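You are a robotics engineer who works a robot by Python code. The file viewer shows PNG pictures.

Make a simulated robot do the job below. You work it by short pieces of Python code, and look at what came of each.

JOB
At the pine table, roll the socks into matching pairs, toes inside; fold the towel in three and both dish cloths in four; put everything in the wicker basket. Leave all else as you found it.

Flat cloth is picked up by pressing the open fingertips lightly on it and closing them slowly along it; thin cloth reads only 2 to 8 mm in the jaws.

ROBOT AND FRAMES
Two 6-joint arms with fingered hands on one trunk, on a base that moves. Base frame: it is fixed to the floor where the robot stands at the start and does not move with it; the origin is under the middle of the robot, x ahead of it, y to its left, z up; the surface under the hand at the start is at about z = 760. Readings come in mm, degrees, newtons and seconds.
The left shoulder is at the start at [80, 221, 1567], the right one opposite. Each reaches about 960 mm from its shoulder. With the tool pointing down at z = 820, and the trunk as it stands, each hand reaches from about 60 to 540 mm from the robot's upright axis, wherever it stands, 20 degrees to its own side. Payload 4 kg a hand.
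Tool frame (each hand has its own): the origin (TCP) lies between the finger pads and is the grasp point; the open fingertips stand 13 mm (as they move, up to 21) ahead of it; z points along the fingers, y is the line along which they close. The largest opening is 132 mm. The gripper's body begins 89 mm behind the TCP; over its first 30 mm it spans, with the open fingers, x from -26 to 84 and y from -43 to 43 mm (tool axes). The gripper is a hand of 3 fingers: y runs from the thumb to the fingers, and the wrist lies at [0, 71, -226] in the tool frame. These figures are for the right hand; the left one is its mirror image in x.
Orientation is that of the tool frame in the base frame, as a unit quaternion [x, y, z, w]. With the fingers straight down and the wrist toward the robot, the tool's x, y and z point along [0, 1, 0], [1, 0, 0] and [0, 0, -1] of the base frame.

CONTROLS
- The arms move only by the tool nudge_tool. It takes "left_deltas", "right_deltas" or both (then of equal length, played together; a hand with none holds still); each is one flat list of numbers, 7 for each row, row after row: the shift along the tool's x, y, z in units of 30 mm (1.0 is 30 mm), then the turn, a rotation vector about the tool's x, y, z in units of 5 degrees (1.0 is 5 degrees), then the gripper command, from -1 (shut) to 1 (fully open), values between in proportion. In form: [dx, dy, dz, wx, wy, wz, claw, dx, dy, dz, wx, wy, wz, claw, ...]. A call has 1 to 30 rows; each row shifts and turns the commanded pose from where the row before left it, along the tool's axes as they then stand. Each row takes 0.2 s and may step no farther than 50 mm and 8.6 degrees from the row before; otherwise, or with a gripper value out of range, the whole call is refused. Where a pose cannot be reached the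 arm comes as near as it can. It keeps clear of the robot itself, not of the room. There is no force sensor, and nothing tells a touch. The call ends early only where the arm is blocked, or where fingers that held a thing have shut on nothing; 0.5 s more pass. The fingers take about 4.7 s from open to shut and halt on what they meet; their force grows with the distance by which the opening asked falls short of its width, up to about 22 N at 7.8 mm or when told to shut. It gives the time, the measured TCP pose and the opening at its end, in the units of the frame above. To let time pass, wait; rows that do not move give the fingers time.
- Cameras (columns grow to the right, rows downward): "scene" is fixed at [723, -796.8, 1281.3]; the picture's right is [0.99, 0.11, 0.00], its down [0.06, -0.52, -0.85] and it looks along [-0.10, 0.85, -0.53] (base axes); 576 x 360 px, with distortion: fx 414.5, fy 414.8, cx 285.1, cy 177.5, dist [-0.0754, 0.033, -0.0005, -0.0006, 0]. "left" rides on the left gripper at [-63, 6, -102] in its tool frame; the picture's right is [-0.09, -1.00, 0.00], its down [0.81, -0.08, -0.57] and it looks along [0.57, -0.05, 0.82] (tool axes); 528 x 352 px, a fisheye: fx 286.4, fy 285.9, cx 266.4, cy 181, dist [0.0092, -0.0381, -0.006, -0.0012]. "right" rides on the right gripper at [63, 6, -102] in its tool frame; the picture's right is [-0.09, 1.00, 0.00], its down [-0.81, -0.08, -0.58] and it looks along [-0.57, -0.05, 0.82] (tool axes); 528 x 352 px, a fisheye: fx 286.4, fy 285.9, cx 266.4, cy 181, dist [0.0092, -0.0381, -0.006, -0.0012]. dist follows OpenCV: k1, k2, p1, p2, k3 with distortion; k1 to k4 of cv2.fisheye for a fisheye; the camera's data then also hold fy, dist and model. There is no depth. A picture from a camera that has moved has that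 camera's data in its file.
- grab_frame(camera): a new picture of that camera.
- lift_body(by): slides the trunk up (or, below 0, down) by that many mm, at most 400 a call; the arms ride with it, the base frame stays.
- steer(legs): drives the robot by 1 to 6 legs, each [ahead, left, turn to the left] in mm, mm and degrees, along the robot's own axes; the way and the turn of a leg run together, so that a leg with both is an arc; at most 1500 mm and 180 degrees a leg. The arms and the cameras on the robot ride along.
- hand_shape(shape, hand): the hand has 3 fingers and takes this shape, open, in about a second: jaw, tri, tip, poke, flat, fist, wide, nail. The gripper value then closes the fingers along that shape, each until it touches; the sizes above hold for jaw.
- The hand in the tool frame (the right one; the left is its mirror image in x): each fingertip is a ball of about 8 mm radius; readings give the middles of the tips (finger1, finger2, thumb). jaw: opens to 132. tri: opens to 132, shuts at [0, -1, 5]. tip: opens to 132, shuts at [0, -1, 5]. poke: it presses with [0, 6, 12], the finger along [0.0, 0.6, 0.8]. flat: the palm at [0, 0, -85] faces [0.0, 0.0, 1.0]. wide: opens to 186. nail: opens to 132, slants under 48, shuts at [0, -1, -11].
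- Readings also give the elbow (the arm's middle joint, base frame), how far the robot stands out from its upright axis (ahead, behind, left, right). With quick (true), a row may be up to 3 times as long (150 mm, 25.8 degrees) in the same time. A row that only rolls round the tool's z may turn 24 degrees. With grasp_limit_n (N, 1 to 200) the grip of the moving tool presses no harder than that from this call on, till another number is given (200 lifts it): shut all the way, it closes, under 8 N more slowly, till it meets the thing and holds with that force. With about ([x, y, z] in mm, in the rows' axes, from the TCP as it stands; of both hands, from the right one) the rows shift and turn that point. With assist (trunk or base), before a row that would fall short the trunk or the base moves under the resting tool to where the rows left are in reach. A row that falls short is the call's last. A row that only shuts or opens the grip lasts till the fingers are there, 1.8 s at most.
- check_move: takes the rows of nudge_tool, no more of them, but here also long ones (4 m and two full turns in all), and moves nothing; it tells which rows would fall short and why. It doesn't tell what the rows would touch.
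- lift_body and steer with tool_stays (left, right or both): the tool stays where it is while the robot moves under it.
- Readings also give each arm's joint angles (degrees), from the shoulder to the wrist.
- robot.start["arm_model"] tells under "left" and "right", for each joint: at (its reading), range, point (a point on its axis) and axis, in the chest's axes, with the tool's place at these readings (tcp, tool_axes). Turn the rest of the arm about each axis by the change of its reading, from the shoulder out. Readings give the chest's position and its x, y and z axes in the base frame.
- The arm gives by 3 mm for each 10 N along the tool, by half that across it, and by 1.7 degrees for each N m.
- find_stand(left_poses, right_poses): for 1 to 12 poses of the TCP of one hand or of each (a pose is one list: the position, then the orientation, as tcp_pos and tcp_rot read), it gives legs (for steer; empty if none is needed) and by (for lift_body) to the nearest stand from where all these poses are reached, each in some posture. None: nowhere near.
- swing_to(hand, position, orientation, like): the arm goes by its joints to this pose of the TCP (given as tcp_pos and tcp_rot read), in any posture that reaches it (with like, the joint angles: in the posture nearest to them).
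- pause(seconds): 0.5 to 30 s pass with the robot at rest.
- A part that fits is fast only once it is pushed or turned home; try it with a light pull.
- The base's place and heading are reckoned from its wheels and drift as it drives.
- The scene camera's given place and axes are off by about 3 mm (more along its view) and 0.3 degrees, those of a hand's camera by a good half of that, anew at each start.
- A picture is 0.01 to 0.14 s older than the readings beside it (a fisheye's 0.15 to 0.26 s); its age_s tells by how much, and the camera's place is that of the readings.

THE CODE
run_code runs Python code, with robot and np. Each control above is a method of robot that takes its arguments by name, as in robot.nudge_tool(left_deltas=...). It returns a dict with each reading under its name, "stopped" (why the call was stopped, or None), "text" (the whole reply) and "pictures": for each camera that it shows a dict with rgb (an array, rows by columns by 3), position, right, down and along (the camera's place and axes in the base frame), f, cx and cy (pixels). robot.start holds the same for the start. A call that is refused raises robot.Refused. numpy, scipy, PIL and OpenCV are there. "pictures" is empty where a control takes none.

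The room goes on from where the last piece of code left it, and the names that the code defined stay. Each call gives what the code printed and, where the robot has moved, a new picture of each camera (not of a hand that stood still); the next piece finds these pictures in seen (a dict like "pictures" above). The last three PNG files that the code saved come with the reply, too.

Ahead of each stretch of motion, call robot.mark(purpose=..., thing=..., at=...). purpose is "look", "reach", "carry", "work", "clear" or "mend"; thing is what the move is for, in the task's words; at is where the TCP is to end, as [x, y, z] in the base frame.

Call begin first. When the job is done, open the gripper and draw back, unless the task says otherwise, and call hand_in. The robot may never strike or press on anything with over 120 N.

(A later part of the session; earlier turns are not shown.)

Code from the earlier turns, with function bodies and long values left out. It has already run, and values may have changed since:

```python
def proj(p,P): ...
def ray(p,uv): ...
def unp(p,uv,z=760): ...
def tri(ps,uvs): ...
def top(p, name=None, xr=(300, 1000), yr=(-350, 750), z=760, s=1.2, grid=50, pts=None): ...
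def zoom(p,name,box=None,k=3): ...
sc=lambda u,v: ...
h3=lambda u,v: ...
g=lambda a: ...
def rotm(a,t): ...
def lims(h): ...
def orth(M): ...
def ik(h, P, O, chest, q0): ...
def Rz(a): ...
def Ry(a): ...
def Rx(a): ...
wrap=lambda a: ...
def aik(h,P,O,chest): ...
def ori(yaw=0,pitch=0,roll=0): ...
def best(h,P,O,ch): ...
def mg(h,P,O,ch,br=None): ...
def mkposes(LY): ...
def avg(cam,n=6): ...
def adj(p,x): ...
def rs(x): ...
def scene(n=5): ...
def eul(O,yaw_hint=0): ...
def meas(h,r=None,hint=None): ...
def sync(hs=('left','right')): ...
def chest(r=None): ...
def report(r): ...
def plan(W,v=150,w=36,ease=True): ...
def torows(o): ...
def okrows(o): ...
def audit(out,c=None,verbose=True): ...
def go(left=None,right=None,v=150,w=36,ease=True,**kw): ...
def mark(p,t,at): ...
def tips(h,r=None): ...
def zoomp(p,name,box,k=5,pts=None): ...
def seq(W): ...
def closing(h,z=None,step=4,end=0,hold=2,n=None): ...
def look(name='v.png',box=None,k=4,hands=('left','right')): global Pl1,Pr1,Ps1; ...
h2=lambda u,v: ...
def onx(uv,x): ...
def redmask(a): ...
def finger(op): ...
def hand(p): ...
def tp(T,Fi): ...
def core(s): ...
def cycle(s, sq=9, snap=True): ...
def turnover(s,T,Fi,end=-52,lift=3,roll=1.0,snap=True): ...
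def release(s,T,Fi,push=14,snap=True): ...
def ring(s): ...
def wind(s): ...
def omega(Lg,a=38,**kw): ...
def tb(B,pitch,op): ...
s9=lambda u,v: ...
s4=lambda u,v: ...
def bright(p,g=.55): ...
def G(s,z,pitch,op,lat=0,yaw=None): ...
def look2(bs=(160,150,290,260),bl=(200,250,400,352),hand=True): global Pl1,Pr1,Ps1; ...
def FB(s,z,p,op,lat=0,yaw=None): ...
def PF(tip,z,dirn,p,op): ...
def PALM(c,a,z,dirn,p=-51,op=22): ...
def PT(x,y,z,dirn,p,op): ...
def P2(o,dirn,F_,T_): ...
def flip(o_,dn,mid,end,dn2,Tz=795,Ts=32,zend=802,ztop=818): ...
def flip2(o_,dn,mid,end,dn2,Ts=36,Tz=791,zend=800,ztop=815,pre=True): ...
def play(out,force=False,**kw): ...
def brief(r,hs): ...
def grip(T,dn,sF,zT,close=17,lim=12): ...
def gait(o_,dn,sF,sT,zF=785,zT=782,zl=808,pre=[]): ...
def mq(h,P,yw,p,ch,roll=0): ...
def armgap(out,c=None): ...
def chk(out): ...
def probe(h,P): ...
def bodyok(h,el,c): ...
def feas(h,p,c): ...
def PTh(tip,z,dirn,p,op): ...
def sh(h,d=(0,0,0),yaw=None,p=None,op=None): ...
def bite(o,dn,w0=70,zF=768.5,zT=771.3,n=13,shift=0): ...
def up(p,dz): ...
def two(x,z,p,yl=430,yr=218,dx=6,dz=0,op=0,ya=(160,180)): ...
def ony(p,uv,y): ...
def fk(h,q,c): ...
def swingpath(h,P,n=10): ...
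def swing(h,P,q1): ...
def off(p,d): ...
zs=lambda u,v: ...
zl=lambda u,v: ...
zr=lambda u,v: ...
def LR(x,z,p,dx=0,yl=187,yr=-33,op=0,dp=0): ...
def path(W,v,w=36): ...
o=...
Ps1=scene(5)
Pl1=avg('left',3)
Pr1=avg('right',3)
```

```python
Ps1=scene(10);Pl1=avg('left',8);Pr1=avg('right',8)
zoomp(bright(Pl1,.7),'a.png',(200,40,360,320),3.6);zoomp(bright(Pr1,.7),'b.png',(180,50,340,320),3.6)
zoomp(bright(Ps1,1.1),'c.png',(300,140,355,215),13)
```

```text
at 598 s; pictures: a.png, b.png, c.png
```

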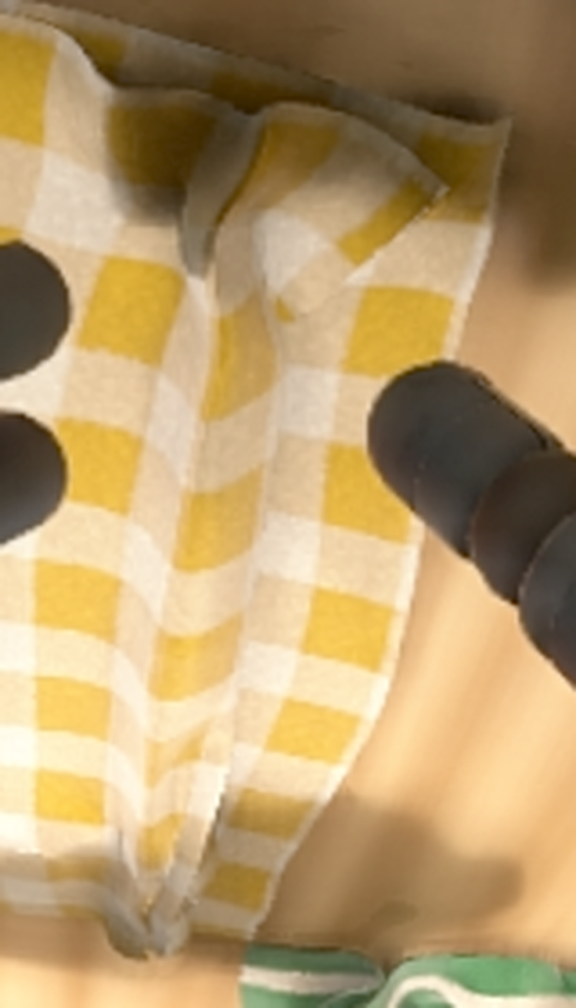

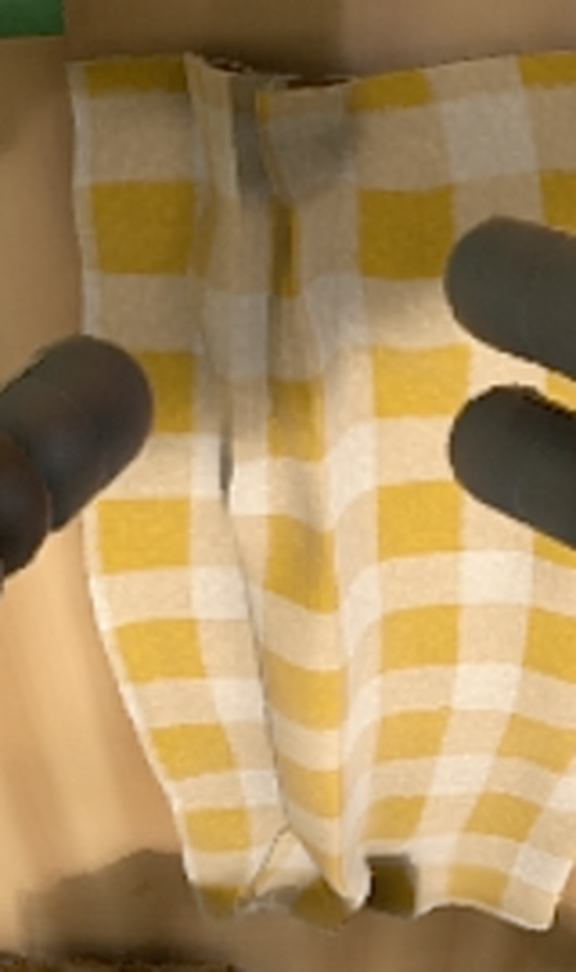

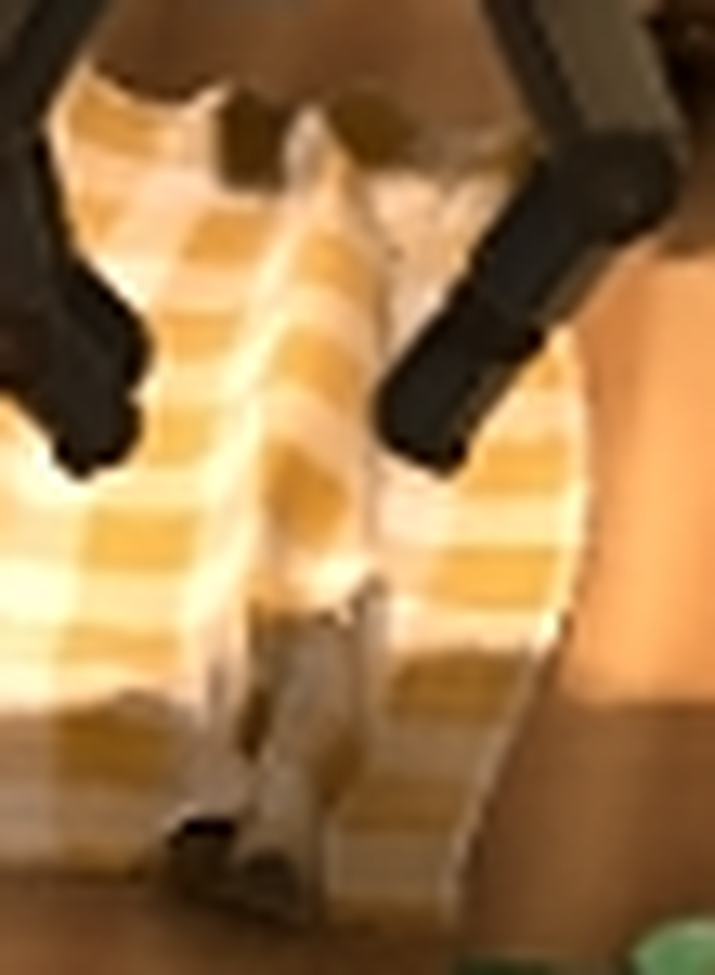

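```python
B=bite((723,100),0,48,zF=773,zT=772,n=8)
o=plan({'left':[(705,260,885,-178,0,0,36),(690,300,900,-174,0,0,36)],'right':[up(B[0],45),B[0]]},v=[130,60])
chk(o);mark('mend','yellow dish cloth',B[0]);play(o)
play(seq({'right':B[1:]+[B[-1]]*2}))
go(right=[(712,100,803,180,-15,0,0),(698,100,816,180,-36,0,0)],v=50,w=36)
Ps1=scene(4);Pl1=avg('left',3);Pr1=avg('right',3)
zoomp(bright(Pl1,.7),'a.png',(140,130,400,330),3.6);zoomp(bright(Pr1,.7),'b.png',(130,0,430,300),3)
zoomp(bright(Ps1,1.),'c.png',(265,120,365,220),9)
```

```text
left rows 11 min margin 0.5 at 11 max joint step 3.0 end q [  -1.  -15.  102.   -6.  -47. -171.]
right rows 11 min margin 19.3 at 0 max joint step 7.1 end q [ -38.   12.   51.  -40.  -37. -115.]
gap 154
every row is in reach
left fingertips at the last pose, as now bent (base frame): [[662.0, 310.0, 895.0], [665.0, 286.0, 895.0], [716.0, 303.0, 896.0]]
right fingertips at the last pose, as now bent (base frame): [[697.0, 88.0, 773.0], [697.0, 112.0, 774.0], [750.0, 100.0, 773.0]]
left rows 11 min margin 0.5 at 11 max joint step 3.0 end q [  -1.  -15.  102.   -6.  -47. -171.]
right rows 11 min margin 19.3 at 0 max joint step 7.1 end q [ -38.   12.   51.  -40.  -37. -115.]
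t 601.2 left [ 688.9  301.1  899.6 -173.8    0.     0.2] err [-1.1  1.1 -0.4  0.2  0.   0.2] open 35.1
t 601.2 right [722.4 100.4 777.8 179.8   1.4  -0.2] err [-0.7  0.4  0.5 -0.2  0.2 -0.2] open 30.7
right rows 10 min margin 38.6 at 7 max joint step 0.3 end q [ -37.   12.   51.  -38.  -37. -117.]
t 604.0 right [722.3 100.8 778.5 179.8   1.9  -0.1] err [-0.9  0.8  1.2 -0.2 -0.  -0.1] open 7.5
right rows 7 min margin 38.6 at 0 max joint step 11.4 end q [-55.  -1.  57. -97. -54. -58.]
t 606.1 right [698.  100.8 816.6 180.3 -36.   -0. ] err [ 0.   0.8  0.6  0.3  0.  -0. ] open 6.5
at 606 s; pictures: scene, right, left, a.png, b.png, c.png
```

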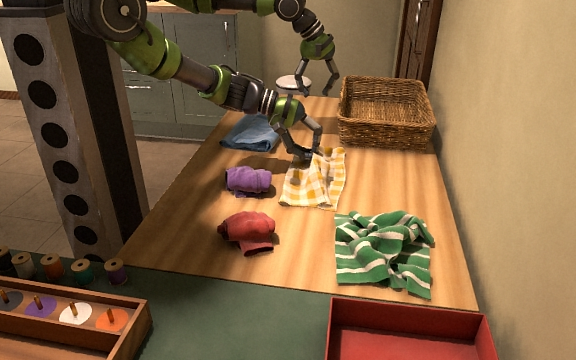

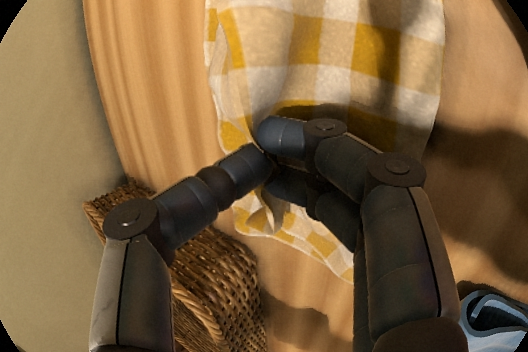

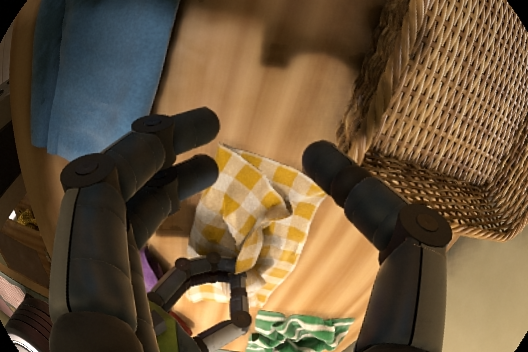

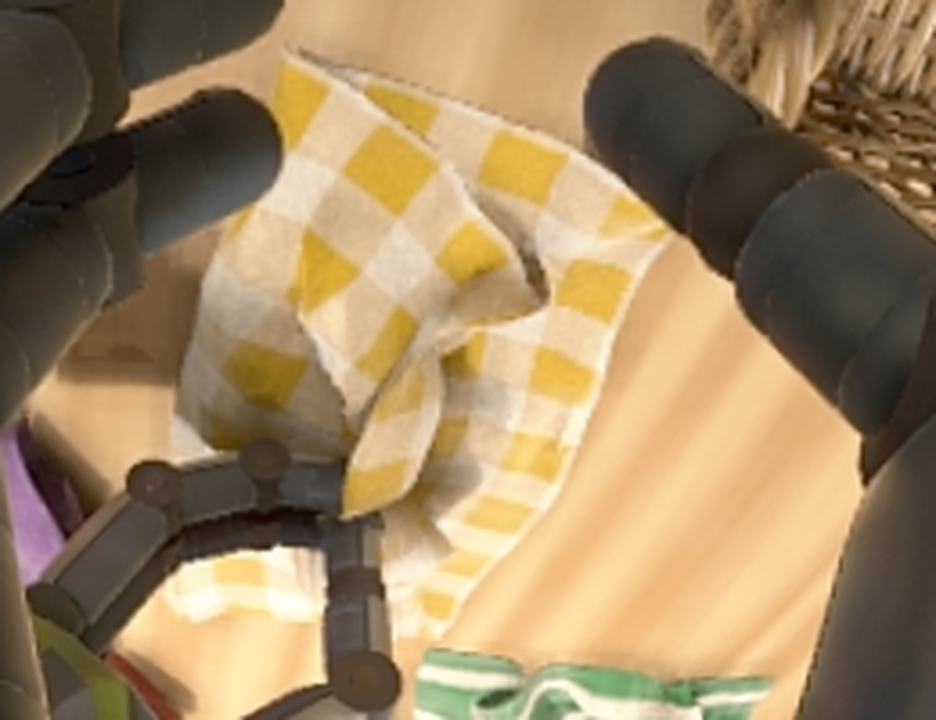

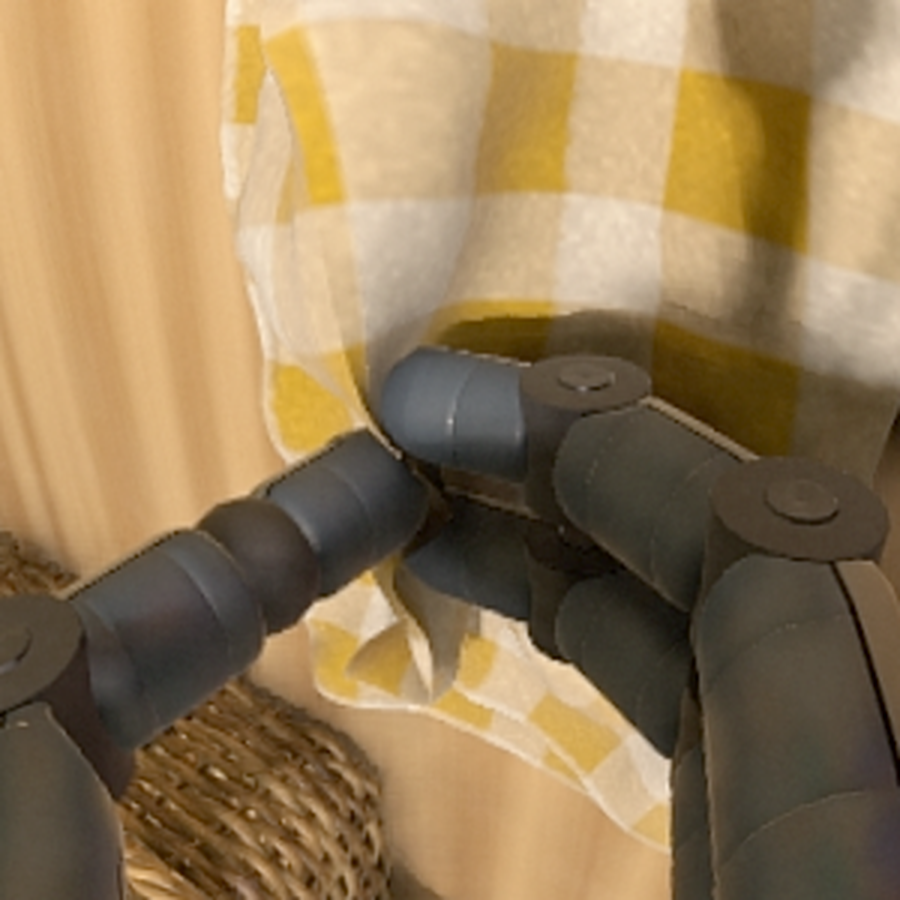

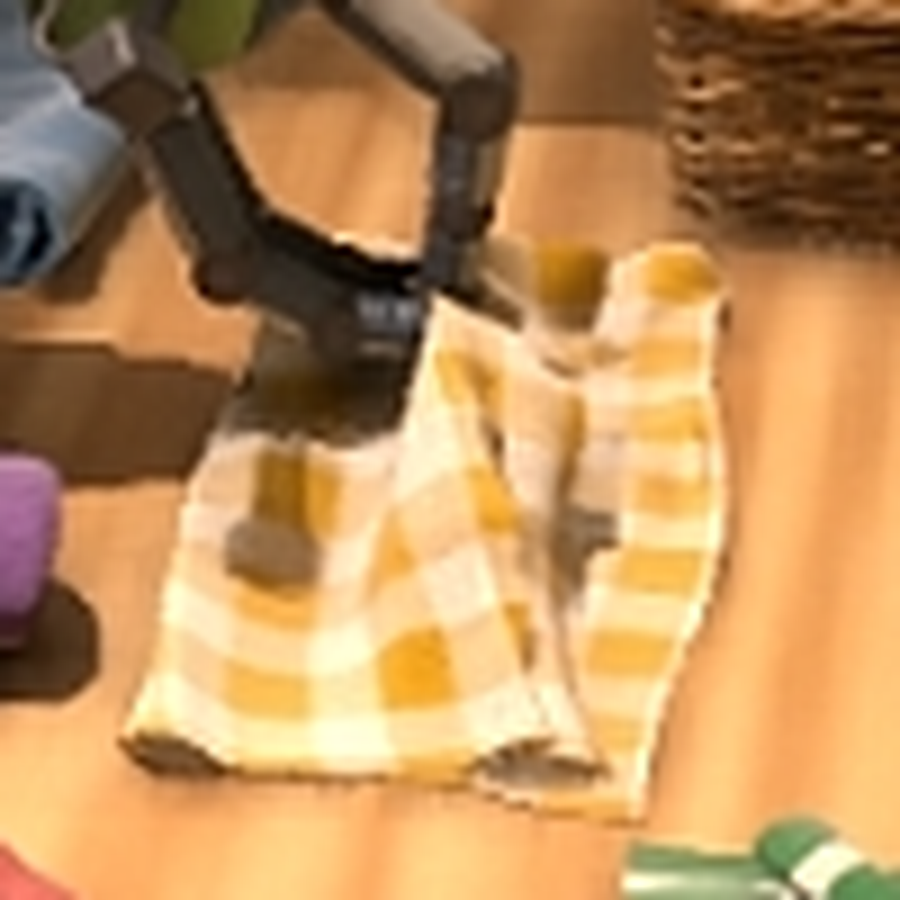

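```python
o=plan({'right':[(692,104,800,180,-36,0,0),(690,106,787,180,-28,0,0),(692,107,780,180,-8,0,0),(724,105,780,180,-3,0,0)]},v=[40,40,40,35],w=30)
play(o)
Ps1=scene(4);Pl1=avg('left',3);Pr1=avg('right',3)
top(bright(Pl1,.7),'a.png',(600,860),(20,260),765,3.5,20);zoomp(bright(Pr1,.7),'b.png',(130,0,430,300),3)
zoomp(bright(Ps1,1.),'c.png',(265,120,365,220),9)
```

```text
right rows 13 min margin 38.0 at 3 max joint step 12.2 end q [ -39.   11.   52.  -47.  -37. -108.]
t 609.1 right [723.2 105.8 780.8 180.1  -3.1   0.2] err [-0.8  0.8  0.8  0.1 -0.1  0.2] open 6.5
at 609 s; pictures: scene, right, a.png, b.png, c.png
```

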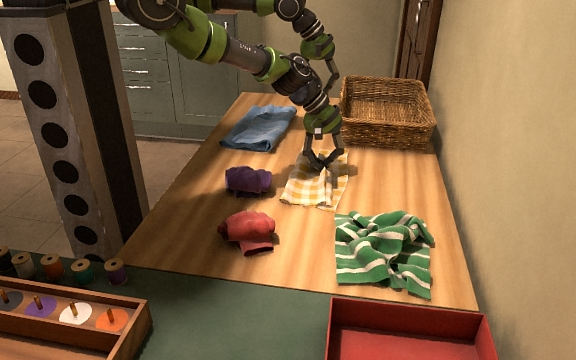

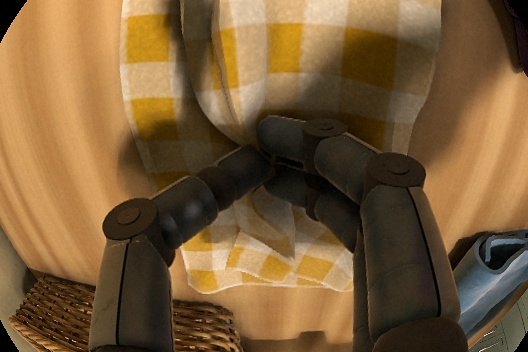

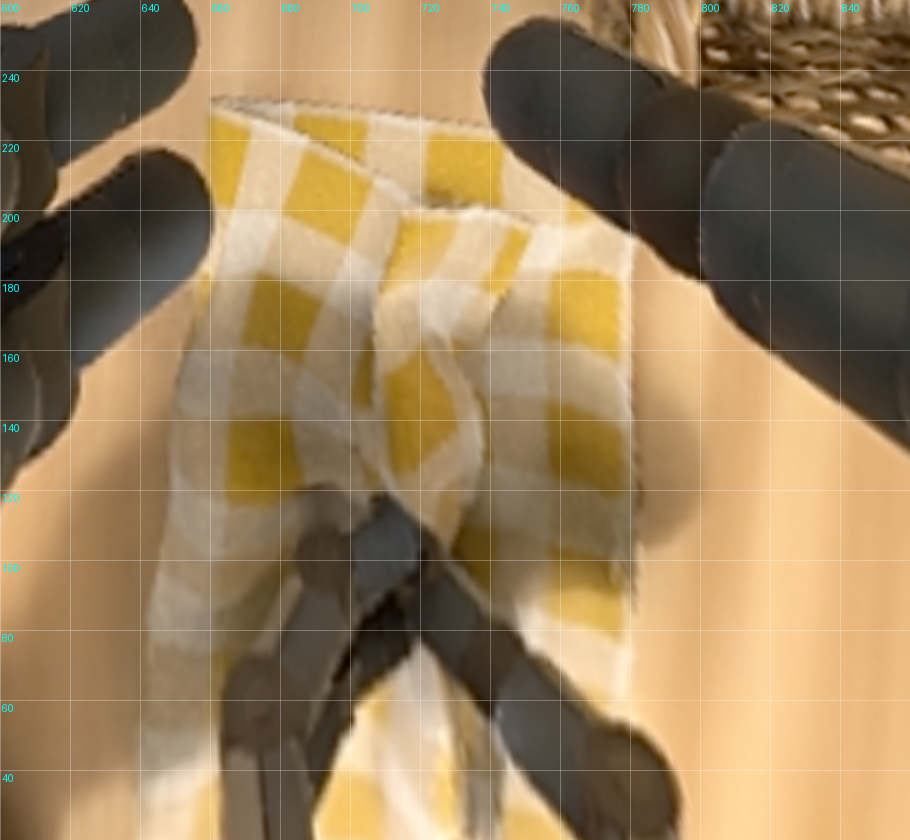

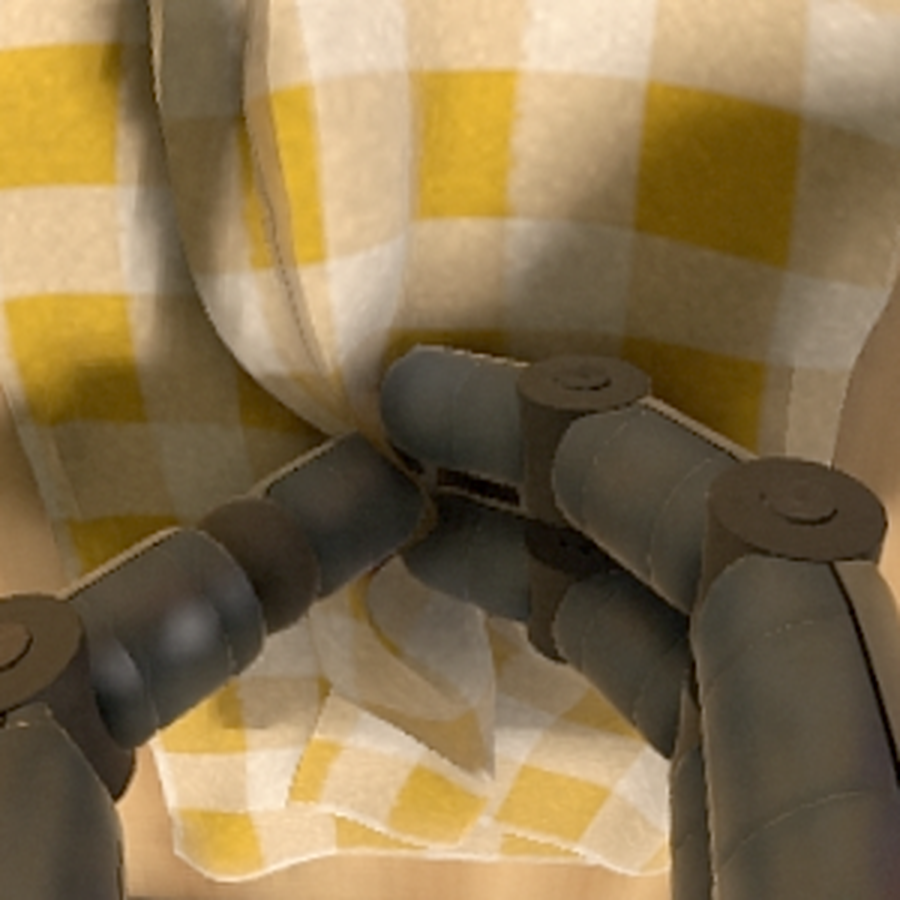

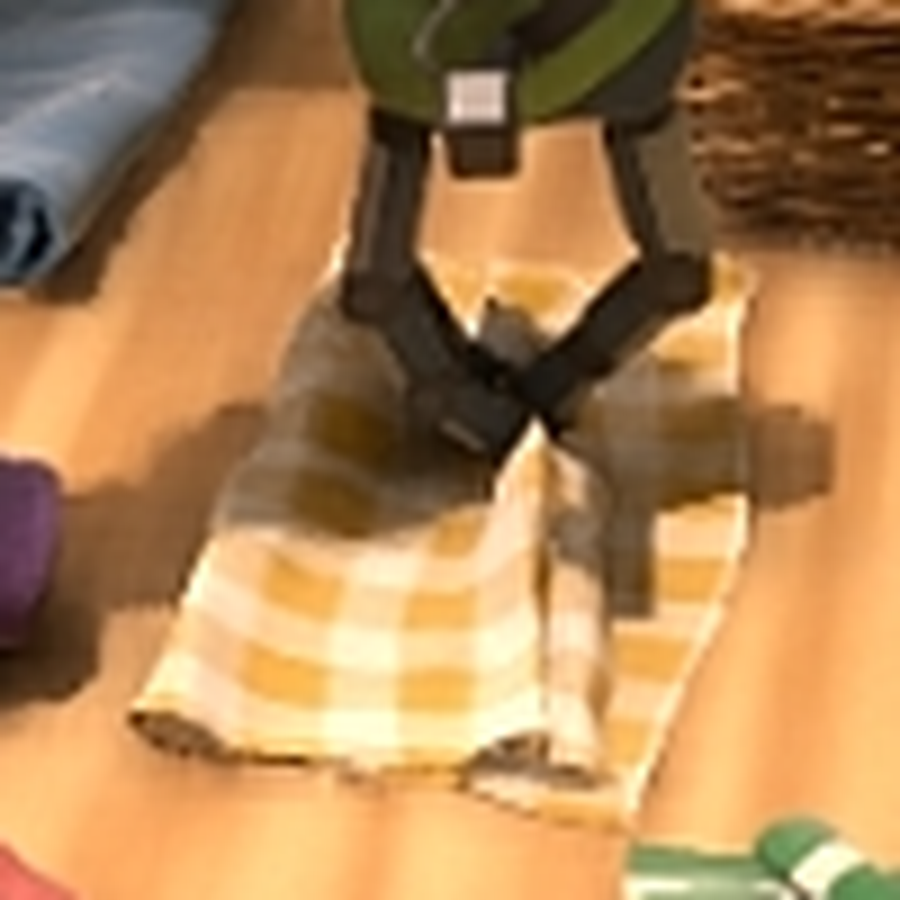

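```python
mark('mend','yellow dish cloth',(728,-30,830))
o=plan({'right':[(724,105,784,180,-2,0,22),(726,80,825,180,0,0,30),(728,-30,830,180,0,0,34)],'left':[(690,300,900,-174,0,0,36),(695,285,895,-176,0,0,36),(722,184,830,-186,0,0,36)]},v=[25,90,120])
chk(o);play(o,force=True)
Ps1=scene(4);Pl1=avg('left',4);Pr1=avg('right',4)
top(bright(Pl1,.7),'a.png',(620,820),(80,260),767,4.5,20)
top(bright(Pr1,.7),'b.png',(620,820),(-100,80),767,4.5,20)
zoomp(bright(Ps1,1.),'c.png',(265,120,365,220),9)
```

```text
right rows 14 min margin 23.9 at 14 max joint step 7.0 end q [ -20.   -3.   79.  -21.  -39. -148.]
left rows 14 min margin 0.8 at 0 max joint step 5.4 end q [ -19.   -4.   80.  -13.  -37. -160.]
gap 192
every row is in reach
left fingertips at the last pose, as now bent (base frame): [[697.0, 199.0, 825.0], [694.0, 175.0, 825.0], [748.0, 182.0, 826.0]]
right fingertips at the last pose, as now bent (base frame): [[721.0, -42.0, 828.0], [720.0, -18.0, 828.0], [732.0, -30.0, 831.0]]
right rows 14 min margin 23.9 at 14 max joint step 7.0 end q [ -20.   -3.   79.  -21.  -39. -148.]
left rows 14 min margin 0.8 at 0 max joint step 5.4 end q [ -19.   -4.   80.  -13.  -37. -160.]
t 612.5 right [727.2 -29.9 830.8 180.   -0.1  -0.1] err [-0.8  0.1  0.8 -0.  -0.1 -0.1] open 32.5
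t 612.5 left [ 721.7  183.7  829.9 -186.    -0.3   -0. ] err [-0.3 -0.3 -0.1 -0.  -0.3 -0. ] open 35.1
at 612 s; pictures: scene, right, left, a.png, b.png, c.png
```

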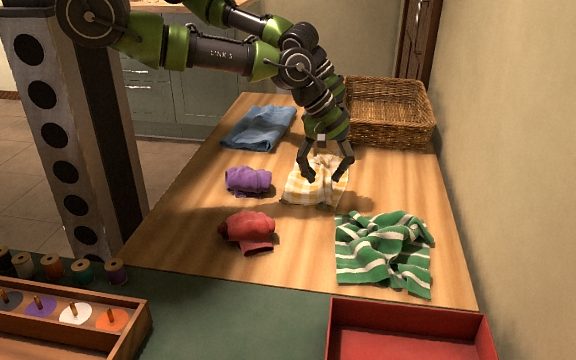

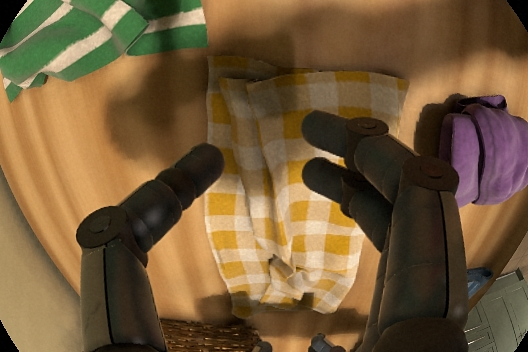

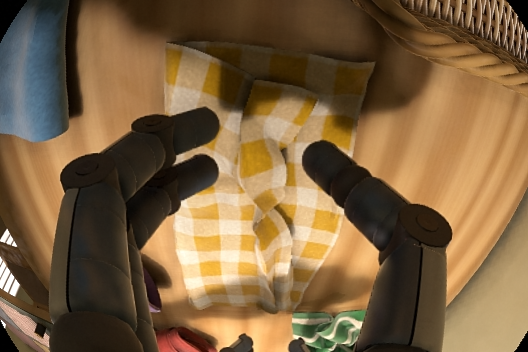

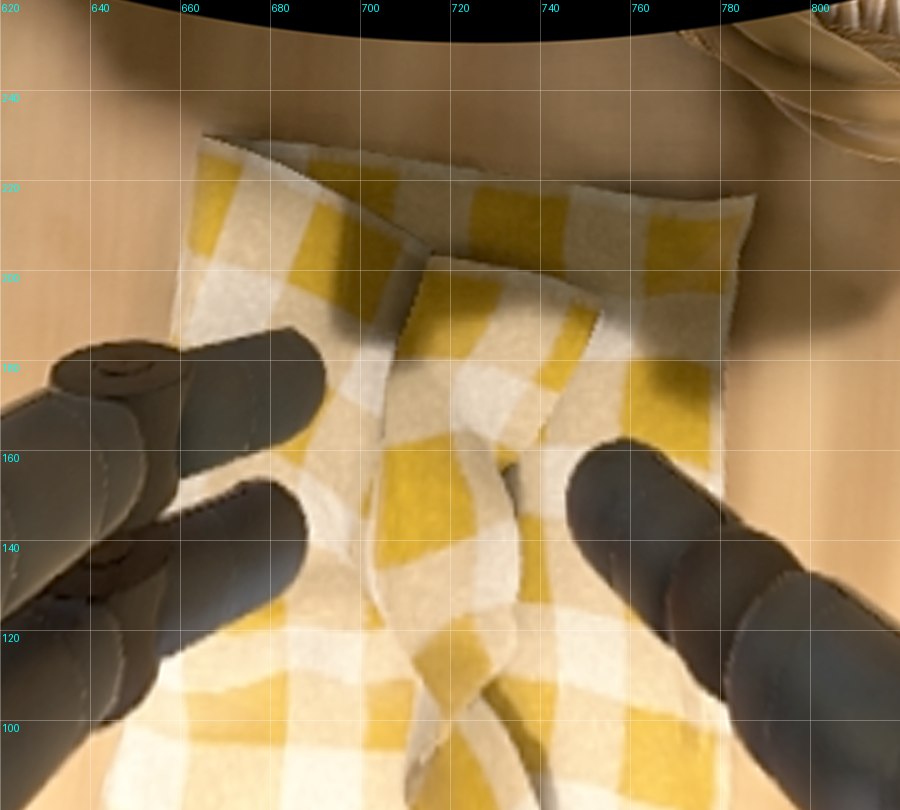

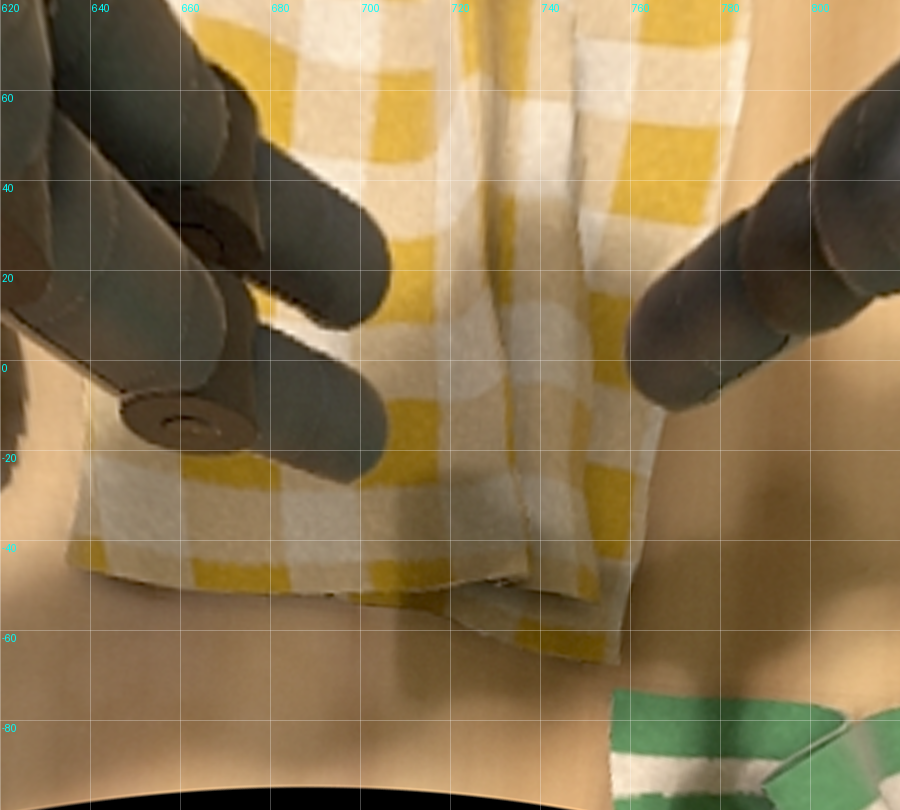

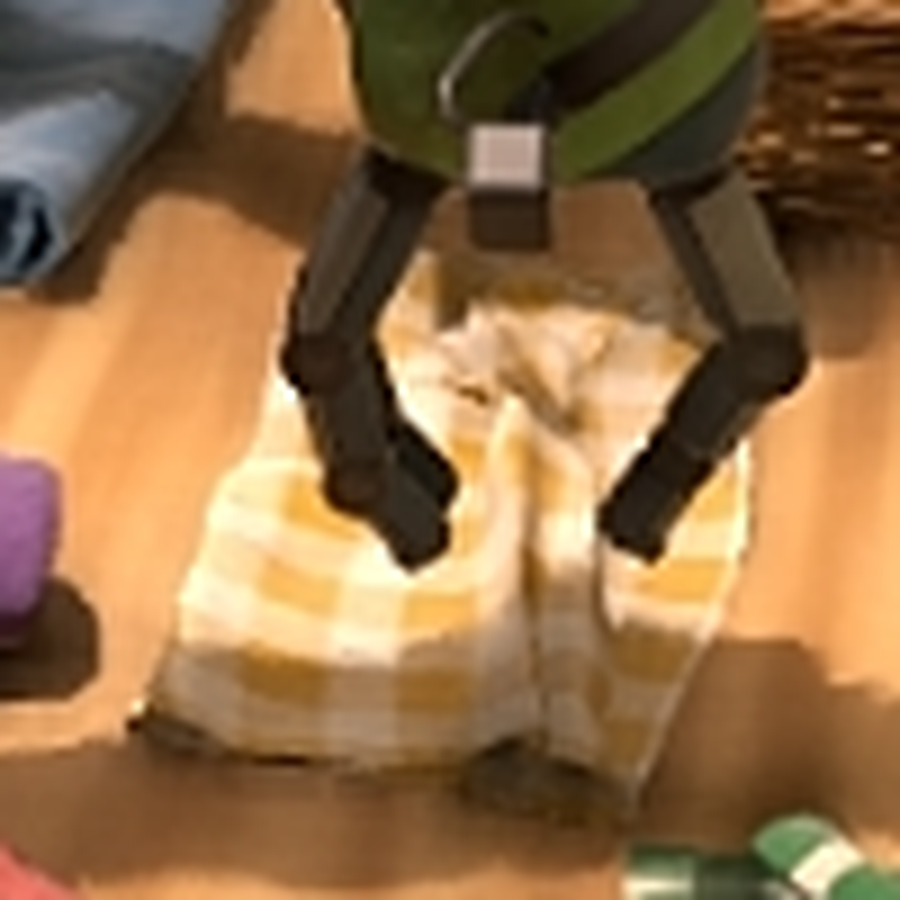

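```python
BL=bite((715,180),-368,48,zF=771.6,zT=770.8,n=8);BR=bite((731,-26),0,48,zF=771.6,zT=770.8,n=8)
mark('mend','yellow dish cloth',BL[0])
go(left=[BL[0]],right=[BR[0]],v=60)
play(seq({'left':BL[1:]+[BL[-1]]*2,'right':BR[1:]+[BR[-1]]*2}))
go(left=[(705,184,835,-184,-4,0,0)],right=[(712,-26,835,180,-4,0,0)],v=70)
Ps1=scene(3);Pl1=avg('left',2);Pr1=avg('right',2)
zoomp(bright(Ps1,1.),'c.png',(265,120,365,220),9)
```

```text
left rows 6 min margin 11.5 at 0 max joint step 2.9 end q [ -19.   -1.   67.  -14.  -28. -159.]
right rows 6 min margin 24.2 at 0 max joint step 3.4 end q [ -20.    2.   63.  -26.  -31. -141.]
t 614.0 left [ 715.3  179.8  776.7 -188.1    1.     0.3] err [ 0.2 -0.2  0.7 -0.1  0.1  0.3] open 32.0
t 614.0 right [730.4 -25.7 776.8 180.    1.1   0.1] err [-0.7  0.3  0.8 -0.   0.1  0.1] open 31.2
left rows 10 min margin 12.4 at 5 max joint step 0.2 end q [ -19.   -1.   66.  -14.  -28. -160.]
right rows 10 min margin 30.0 at 5 max joint step 0.2 end q [ -20.    2.   63.  -25.  -31. -142.]
t 617.6 left [ 714.9  179.8  777.1 -188.1    1.5    0. ] err [-0.2 -0.2  1.1 -0.1  0.   0. ] open 0.0
t 617.6 right [730.3 -25.8 776.7 180.    1.6   0.2] err [-0.8  0.2  0.7 -0.   0.1  0.2] open 4.9
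left rows 6 min margin 12.4 at 0 max joint step 4.0 end q [ -21.   -9.   85.  -20.  -34. -151.]
right rows 6 min margin 29.9 at 1 max joint step 4.4 end q [ -23.   -8.   83.  -27.  -37. -141.]
t 619.2 left [ 704.1  184.3  835.2 -184.    -4.     0.3] err [-0.9  0.3  0.2  0.   0.   0.3] open 0.0
t 619.2 right [711.2 -26.2 835.5 180.   -3.9   0.2] err [-0.8 -0.2  0.5  0.   0.1  0.2] open 4.9
at 619 s; pictures: scene, right, left, c.png
```

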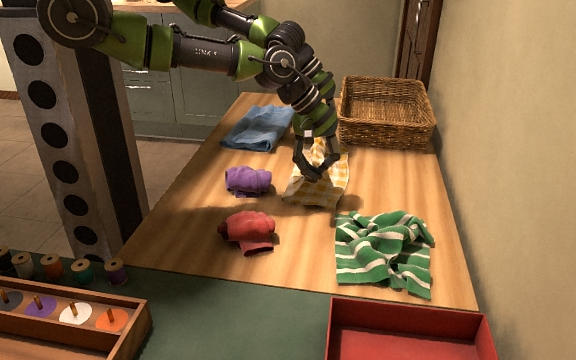

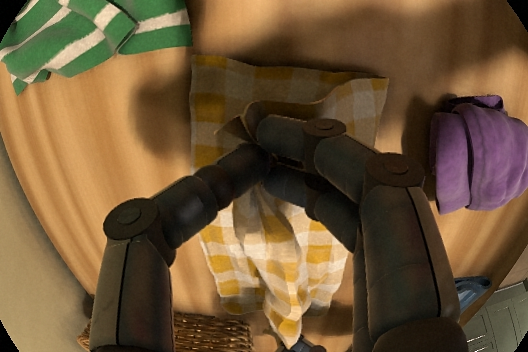

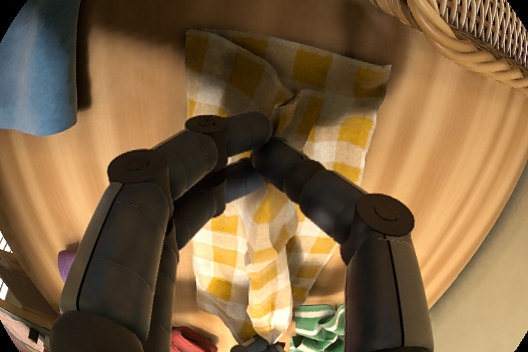

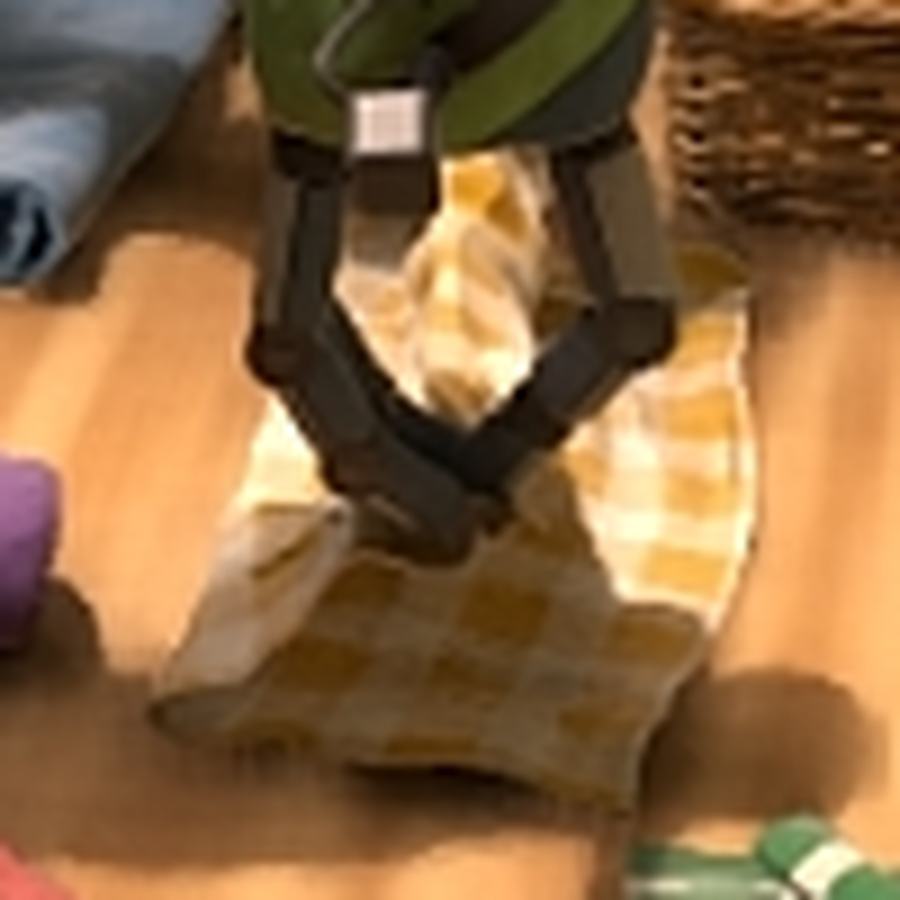

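```python
o=path([LR(735,950,-12,0,180,-30),LR(800,1022,-20,0,176,-34),LR(900,1022,-24,0,174,-36)],[110,110,90])
chk(o);mark('mend','yellow dish cloth',(900,174,1022));play(o)
Ps1=scene(2);Pl1=avg('left',1);Pr1=avg('right',1)
zoomp(bright(Ps1,.8),'c.png',(340,30,460,215),5)
```

```text
left rows 17 min margin 18.9 at 17 max joint step 4.5 end q [ -17.    7.   92.  -24.  -38. -153.]
right rows 17 min margin 17.4 at 17 max joint step 4.8 end q [ -15.    6.   93.  -23.  -38. -155.]
gap 210
every row is in reach
left fingertips at the last pose, as now bent (base frame): [[898.0, 186.0, 1016.0], [897.0, 162.0, 1016.0], [905.0, 174.0, 1021.0]]
right fingertips at the last pose, as now bent (base frame): [[895.0, -49.0, 1016.0], [895.0, -25.0, 1017.0], [905.0, -37.0, 1024.0]]
left rows 17 min margin 18.9 at 17 max joint step 4.5 end q [ -17.    7.   92.  -24.  -38. -153.]
right rows 17 min margin 17.4 at 17 max joint step 4.8 end q [ -15.    6.   93.  -23.  -38. -155.]
t 623.3 left [ 898.9  174.1 1023.  -179.9  -24.1    0.1] err [-1.1  0.1  1.   0.1 -0.1  0.1] open 0.0
t 623.3 right [ 898.6  -36.1 1022.7  179.9  -23.9   -0.1] err [-1.4 -0.1  0.7 -0.1  0.1 -0.1] open 4.9
at 624 s; pictures: scene, right, left, c.png
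```

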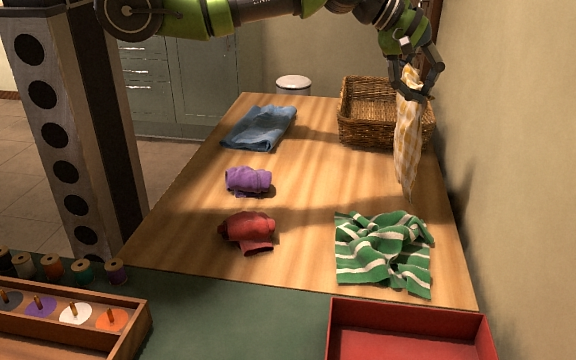

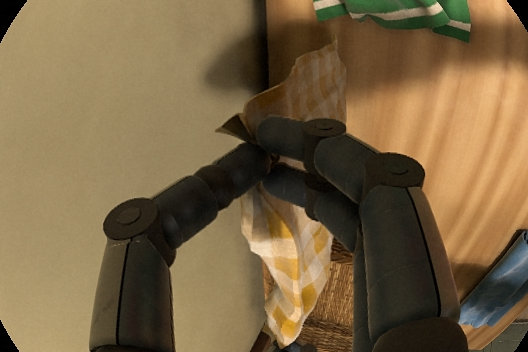

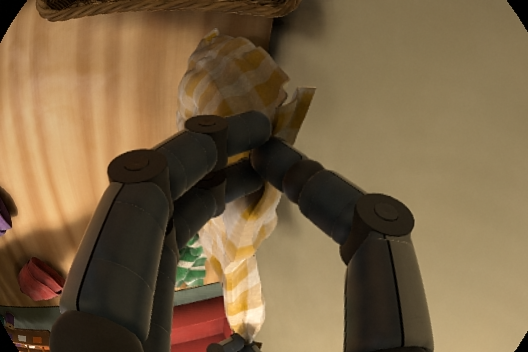

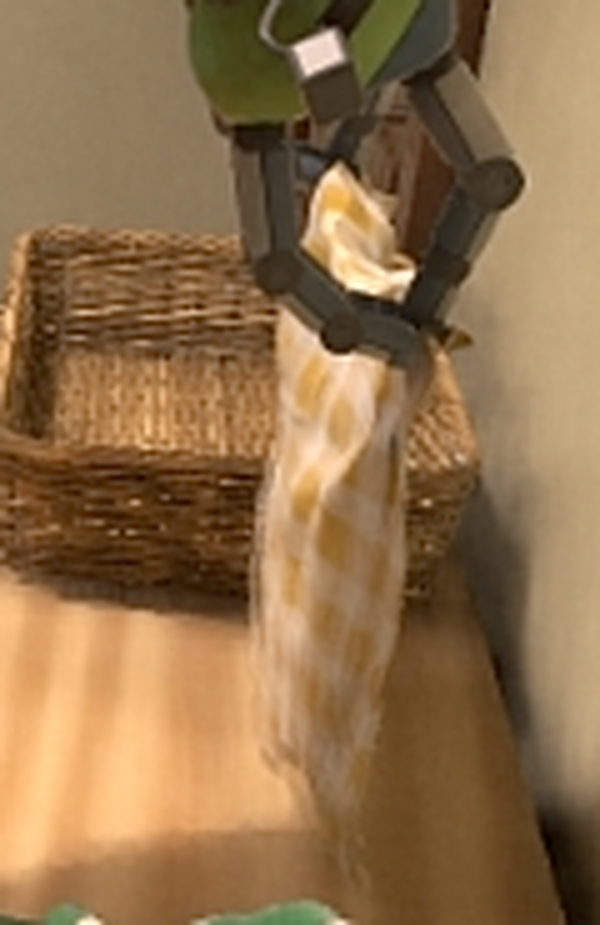

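```python
o=path([LR(895,1000,-24,0,174,-36),LR(862,968,-22,0,174,-36),LR(760,868,-12,0,176,-34),LR(690,805,-4,0,178,-33),LR(662,786,0,0,178,-33)],[50,70,110,90,50])
mark('mend','yellow dish cloth',(662,178,786));play(o)
Ps1=scene(3);Pl1=avg('left',3);Pr1=avg('right',3)
top(bright(Pl1,.7),'a.png',(600,940),(-20,240),763,2.8,20)
top(bright(Pr1,.7),'b.png',(600,940),(-100,160),763,2.8,20)
zoomp(bright(Ps1,1.),'c.png',(265,120,425,220),6)
```

```text
left rows 22 min margin 19.0 at 0 max joint step 1.3 end q [ -25.   -9.   77.  -29.  -33. -136.]
right rows 22 min margin 17.4 at 0 max joint step 1.4 end q [ -24.  -10.   77.  -29.  -33. -136.]
t 628.8 left [ 661.9  178.4  786.4 -179.8   -0.    -0.2] err [-0.1  0.4  0.4  0.2 -0.  -0.2] open 0.0
t 628.8 right [661.5 -32.7 785.9 180.   -0.1  -0.1] err [-0.5  0.3 -0.1 -0.  -0.1 -0.1] open 4.9
at 629 s; pictures: scene, right, left, a.png, b.png, c.png
```

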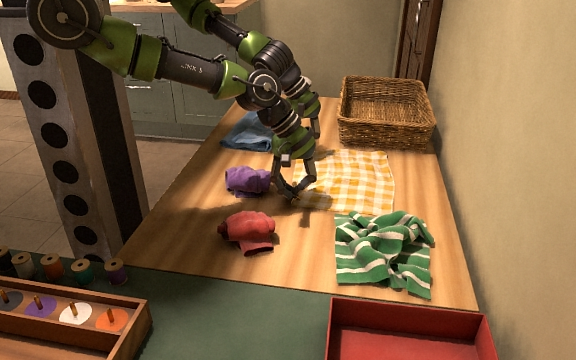

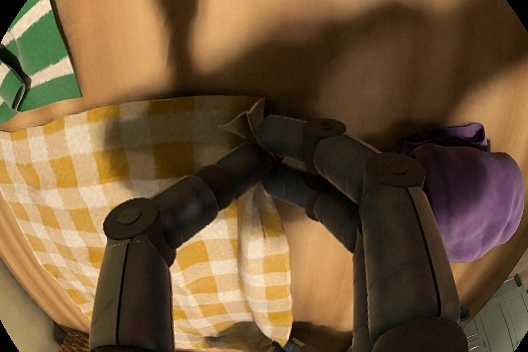

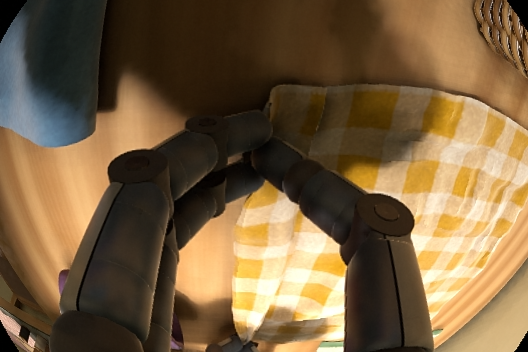

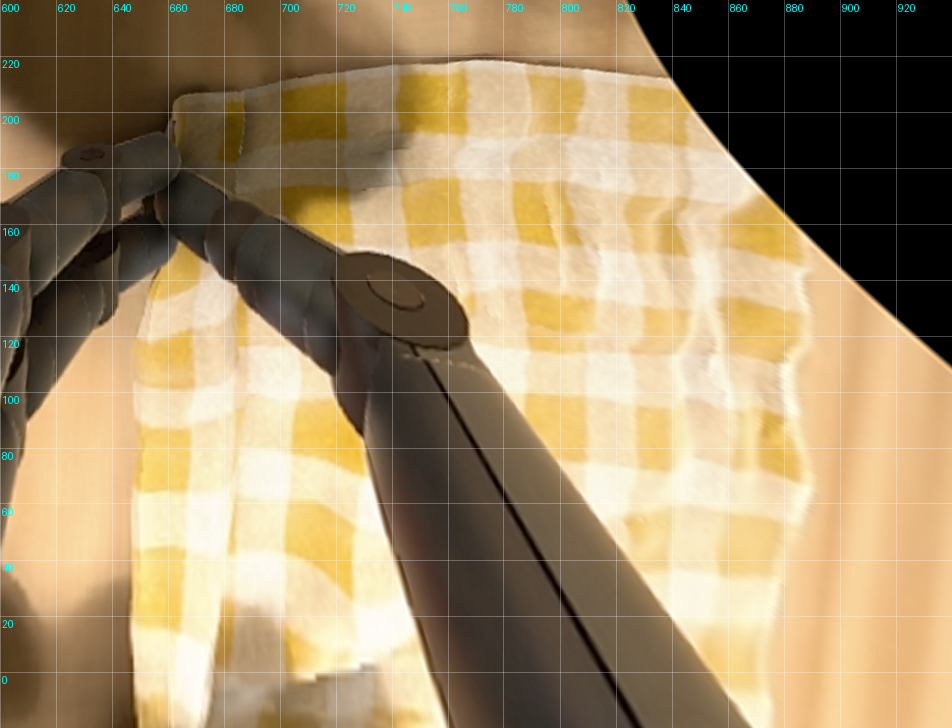

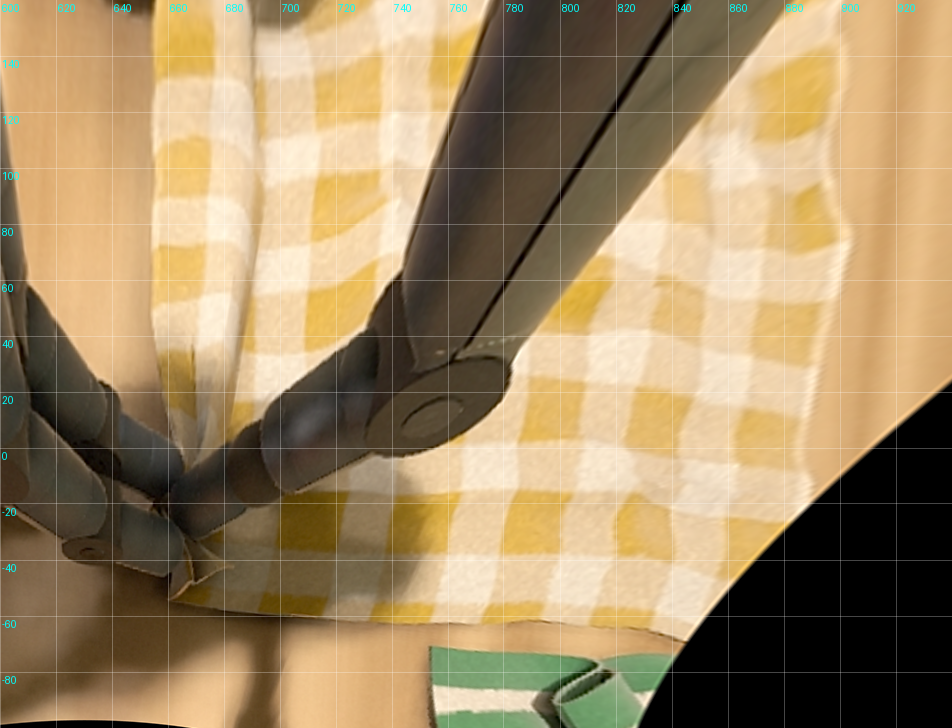

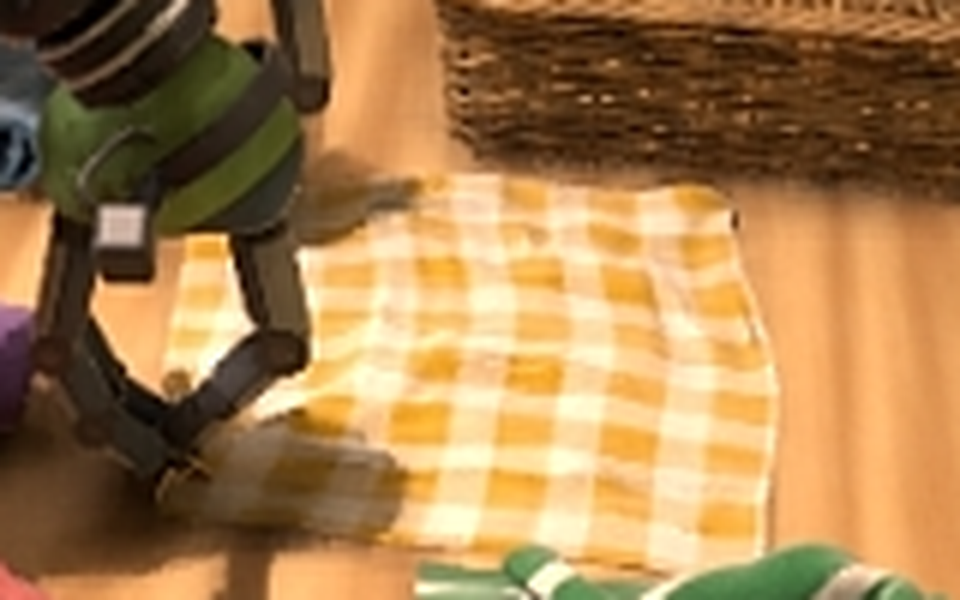

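```python
mark('clear','yellow dish cloth',(740,185,825))
o=path([LR(660,790,0,0,178,-33,20),LR(665,825,0,0,180,-34,30),LR(742,830,0,0,186,-34,44)],[25,80,110])
play(o)
Ps1=scene(5);Pl1=avg('left',4);Pr1=avg('right',4)
top(bright(Pl1,.7),'a.png',(580,920),(-20,240),763,2.8,20)
top(bright(Pr1,.7),'b.png',(580,920),(-100,160),763,2.8,20)
zoomp(bright(Ps1,1.),'c.png',(265,120,425,220),6)
```

```text
left rows 11 min margin 20.6 at 11 max joint step 4.7 end q [ -18.   -1.   77.  -19.  -38. -151.]
right rows 11 min margin 22.1 at 11 max joint step 4.7 end q [ -18.   -1.   77.  -20.  -39. -150.]
t 631.9 left [ 742.3  186.1  830.4 -180.     0.2   -0.1] err [ 0.3  0.1  0.4  0.   0.2 -0.1] open 43.7
t 631.9 right [741.5 -34.1 830.2 180.   -0.   -0.2] err [-0.5 -0.1  0.2  0.  -0.  -0.2] open 43.4
at 632 s; pictures: scene, right, left, a.png, b.png, c.png
```

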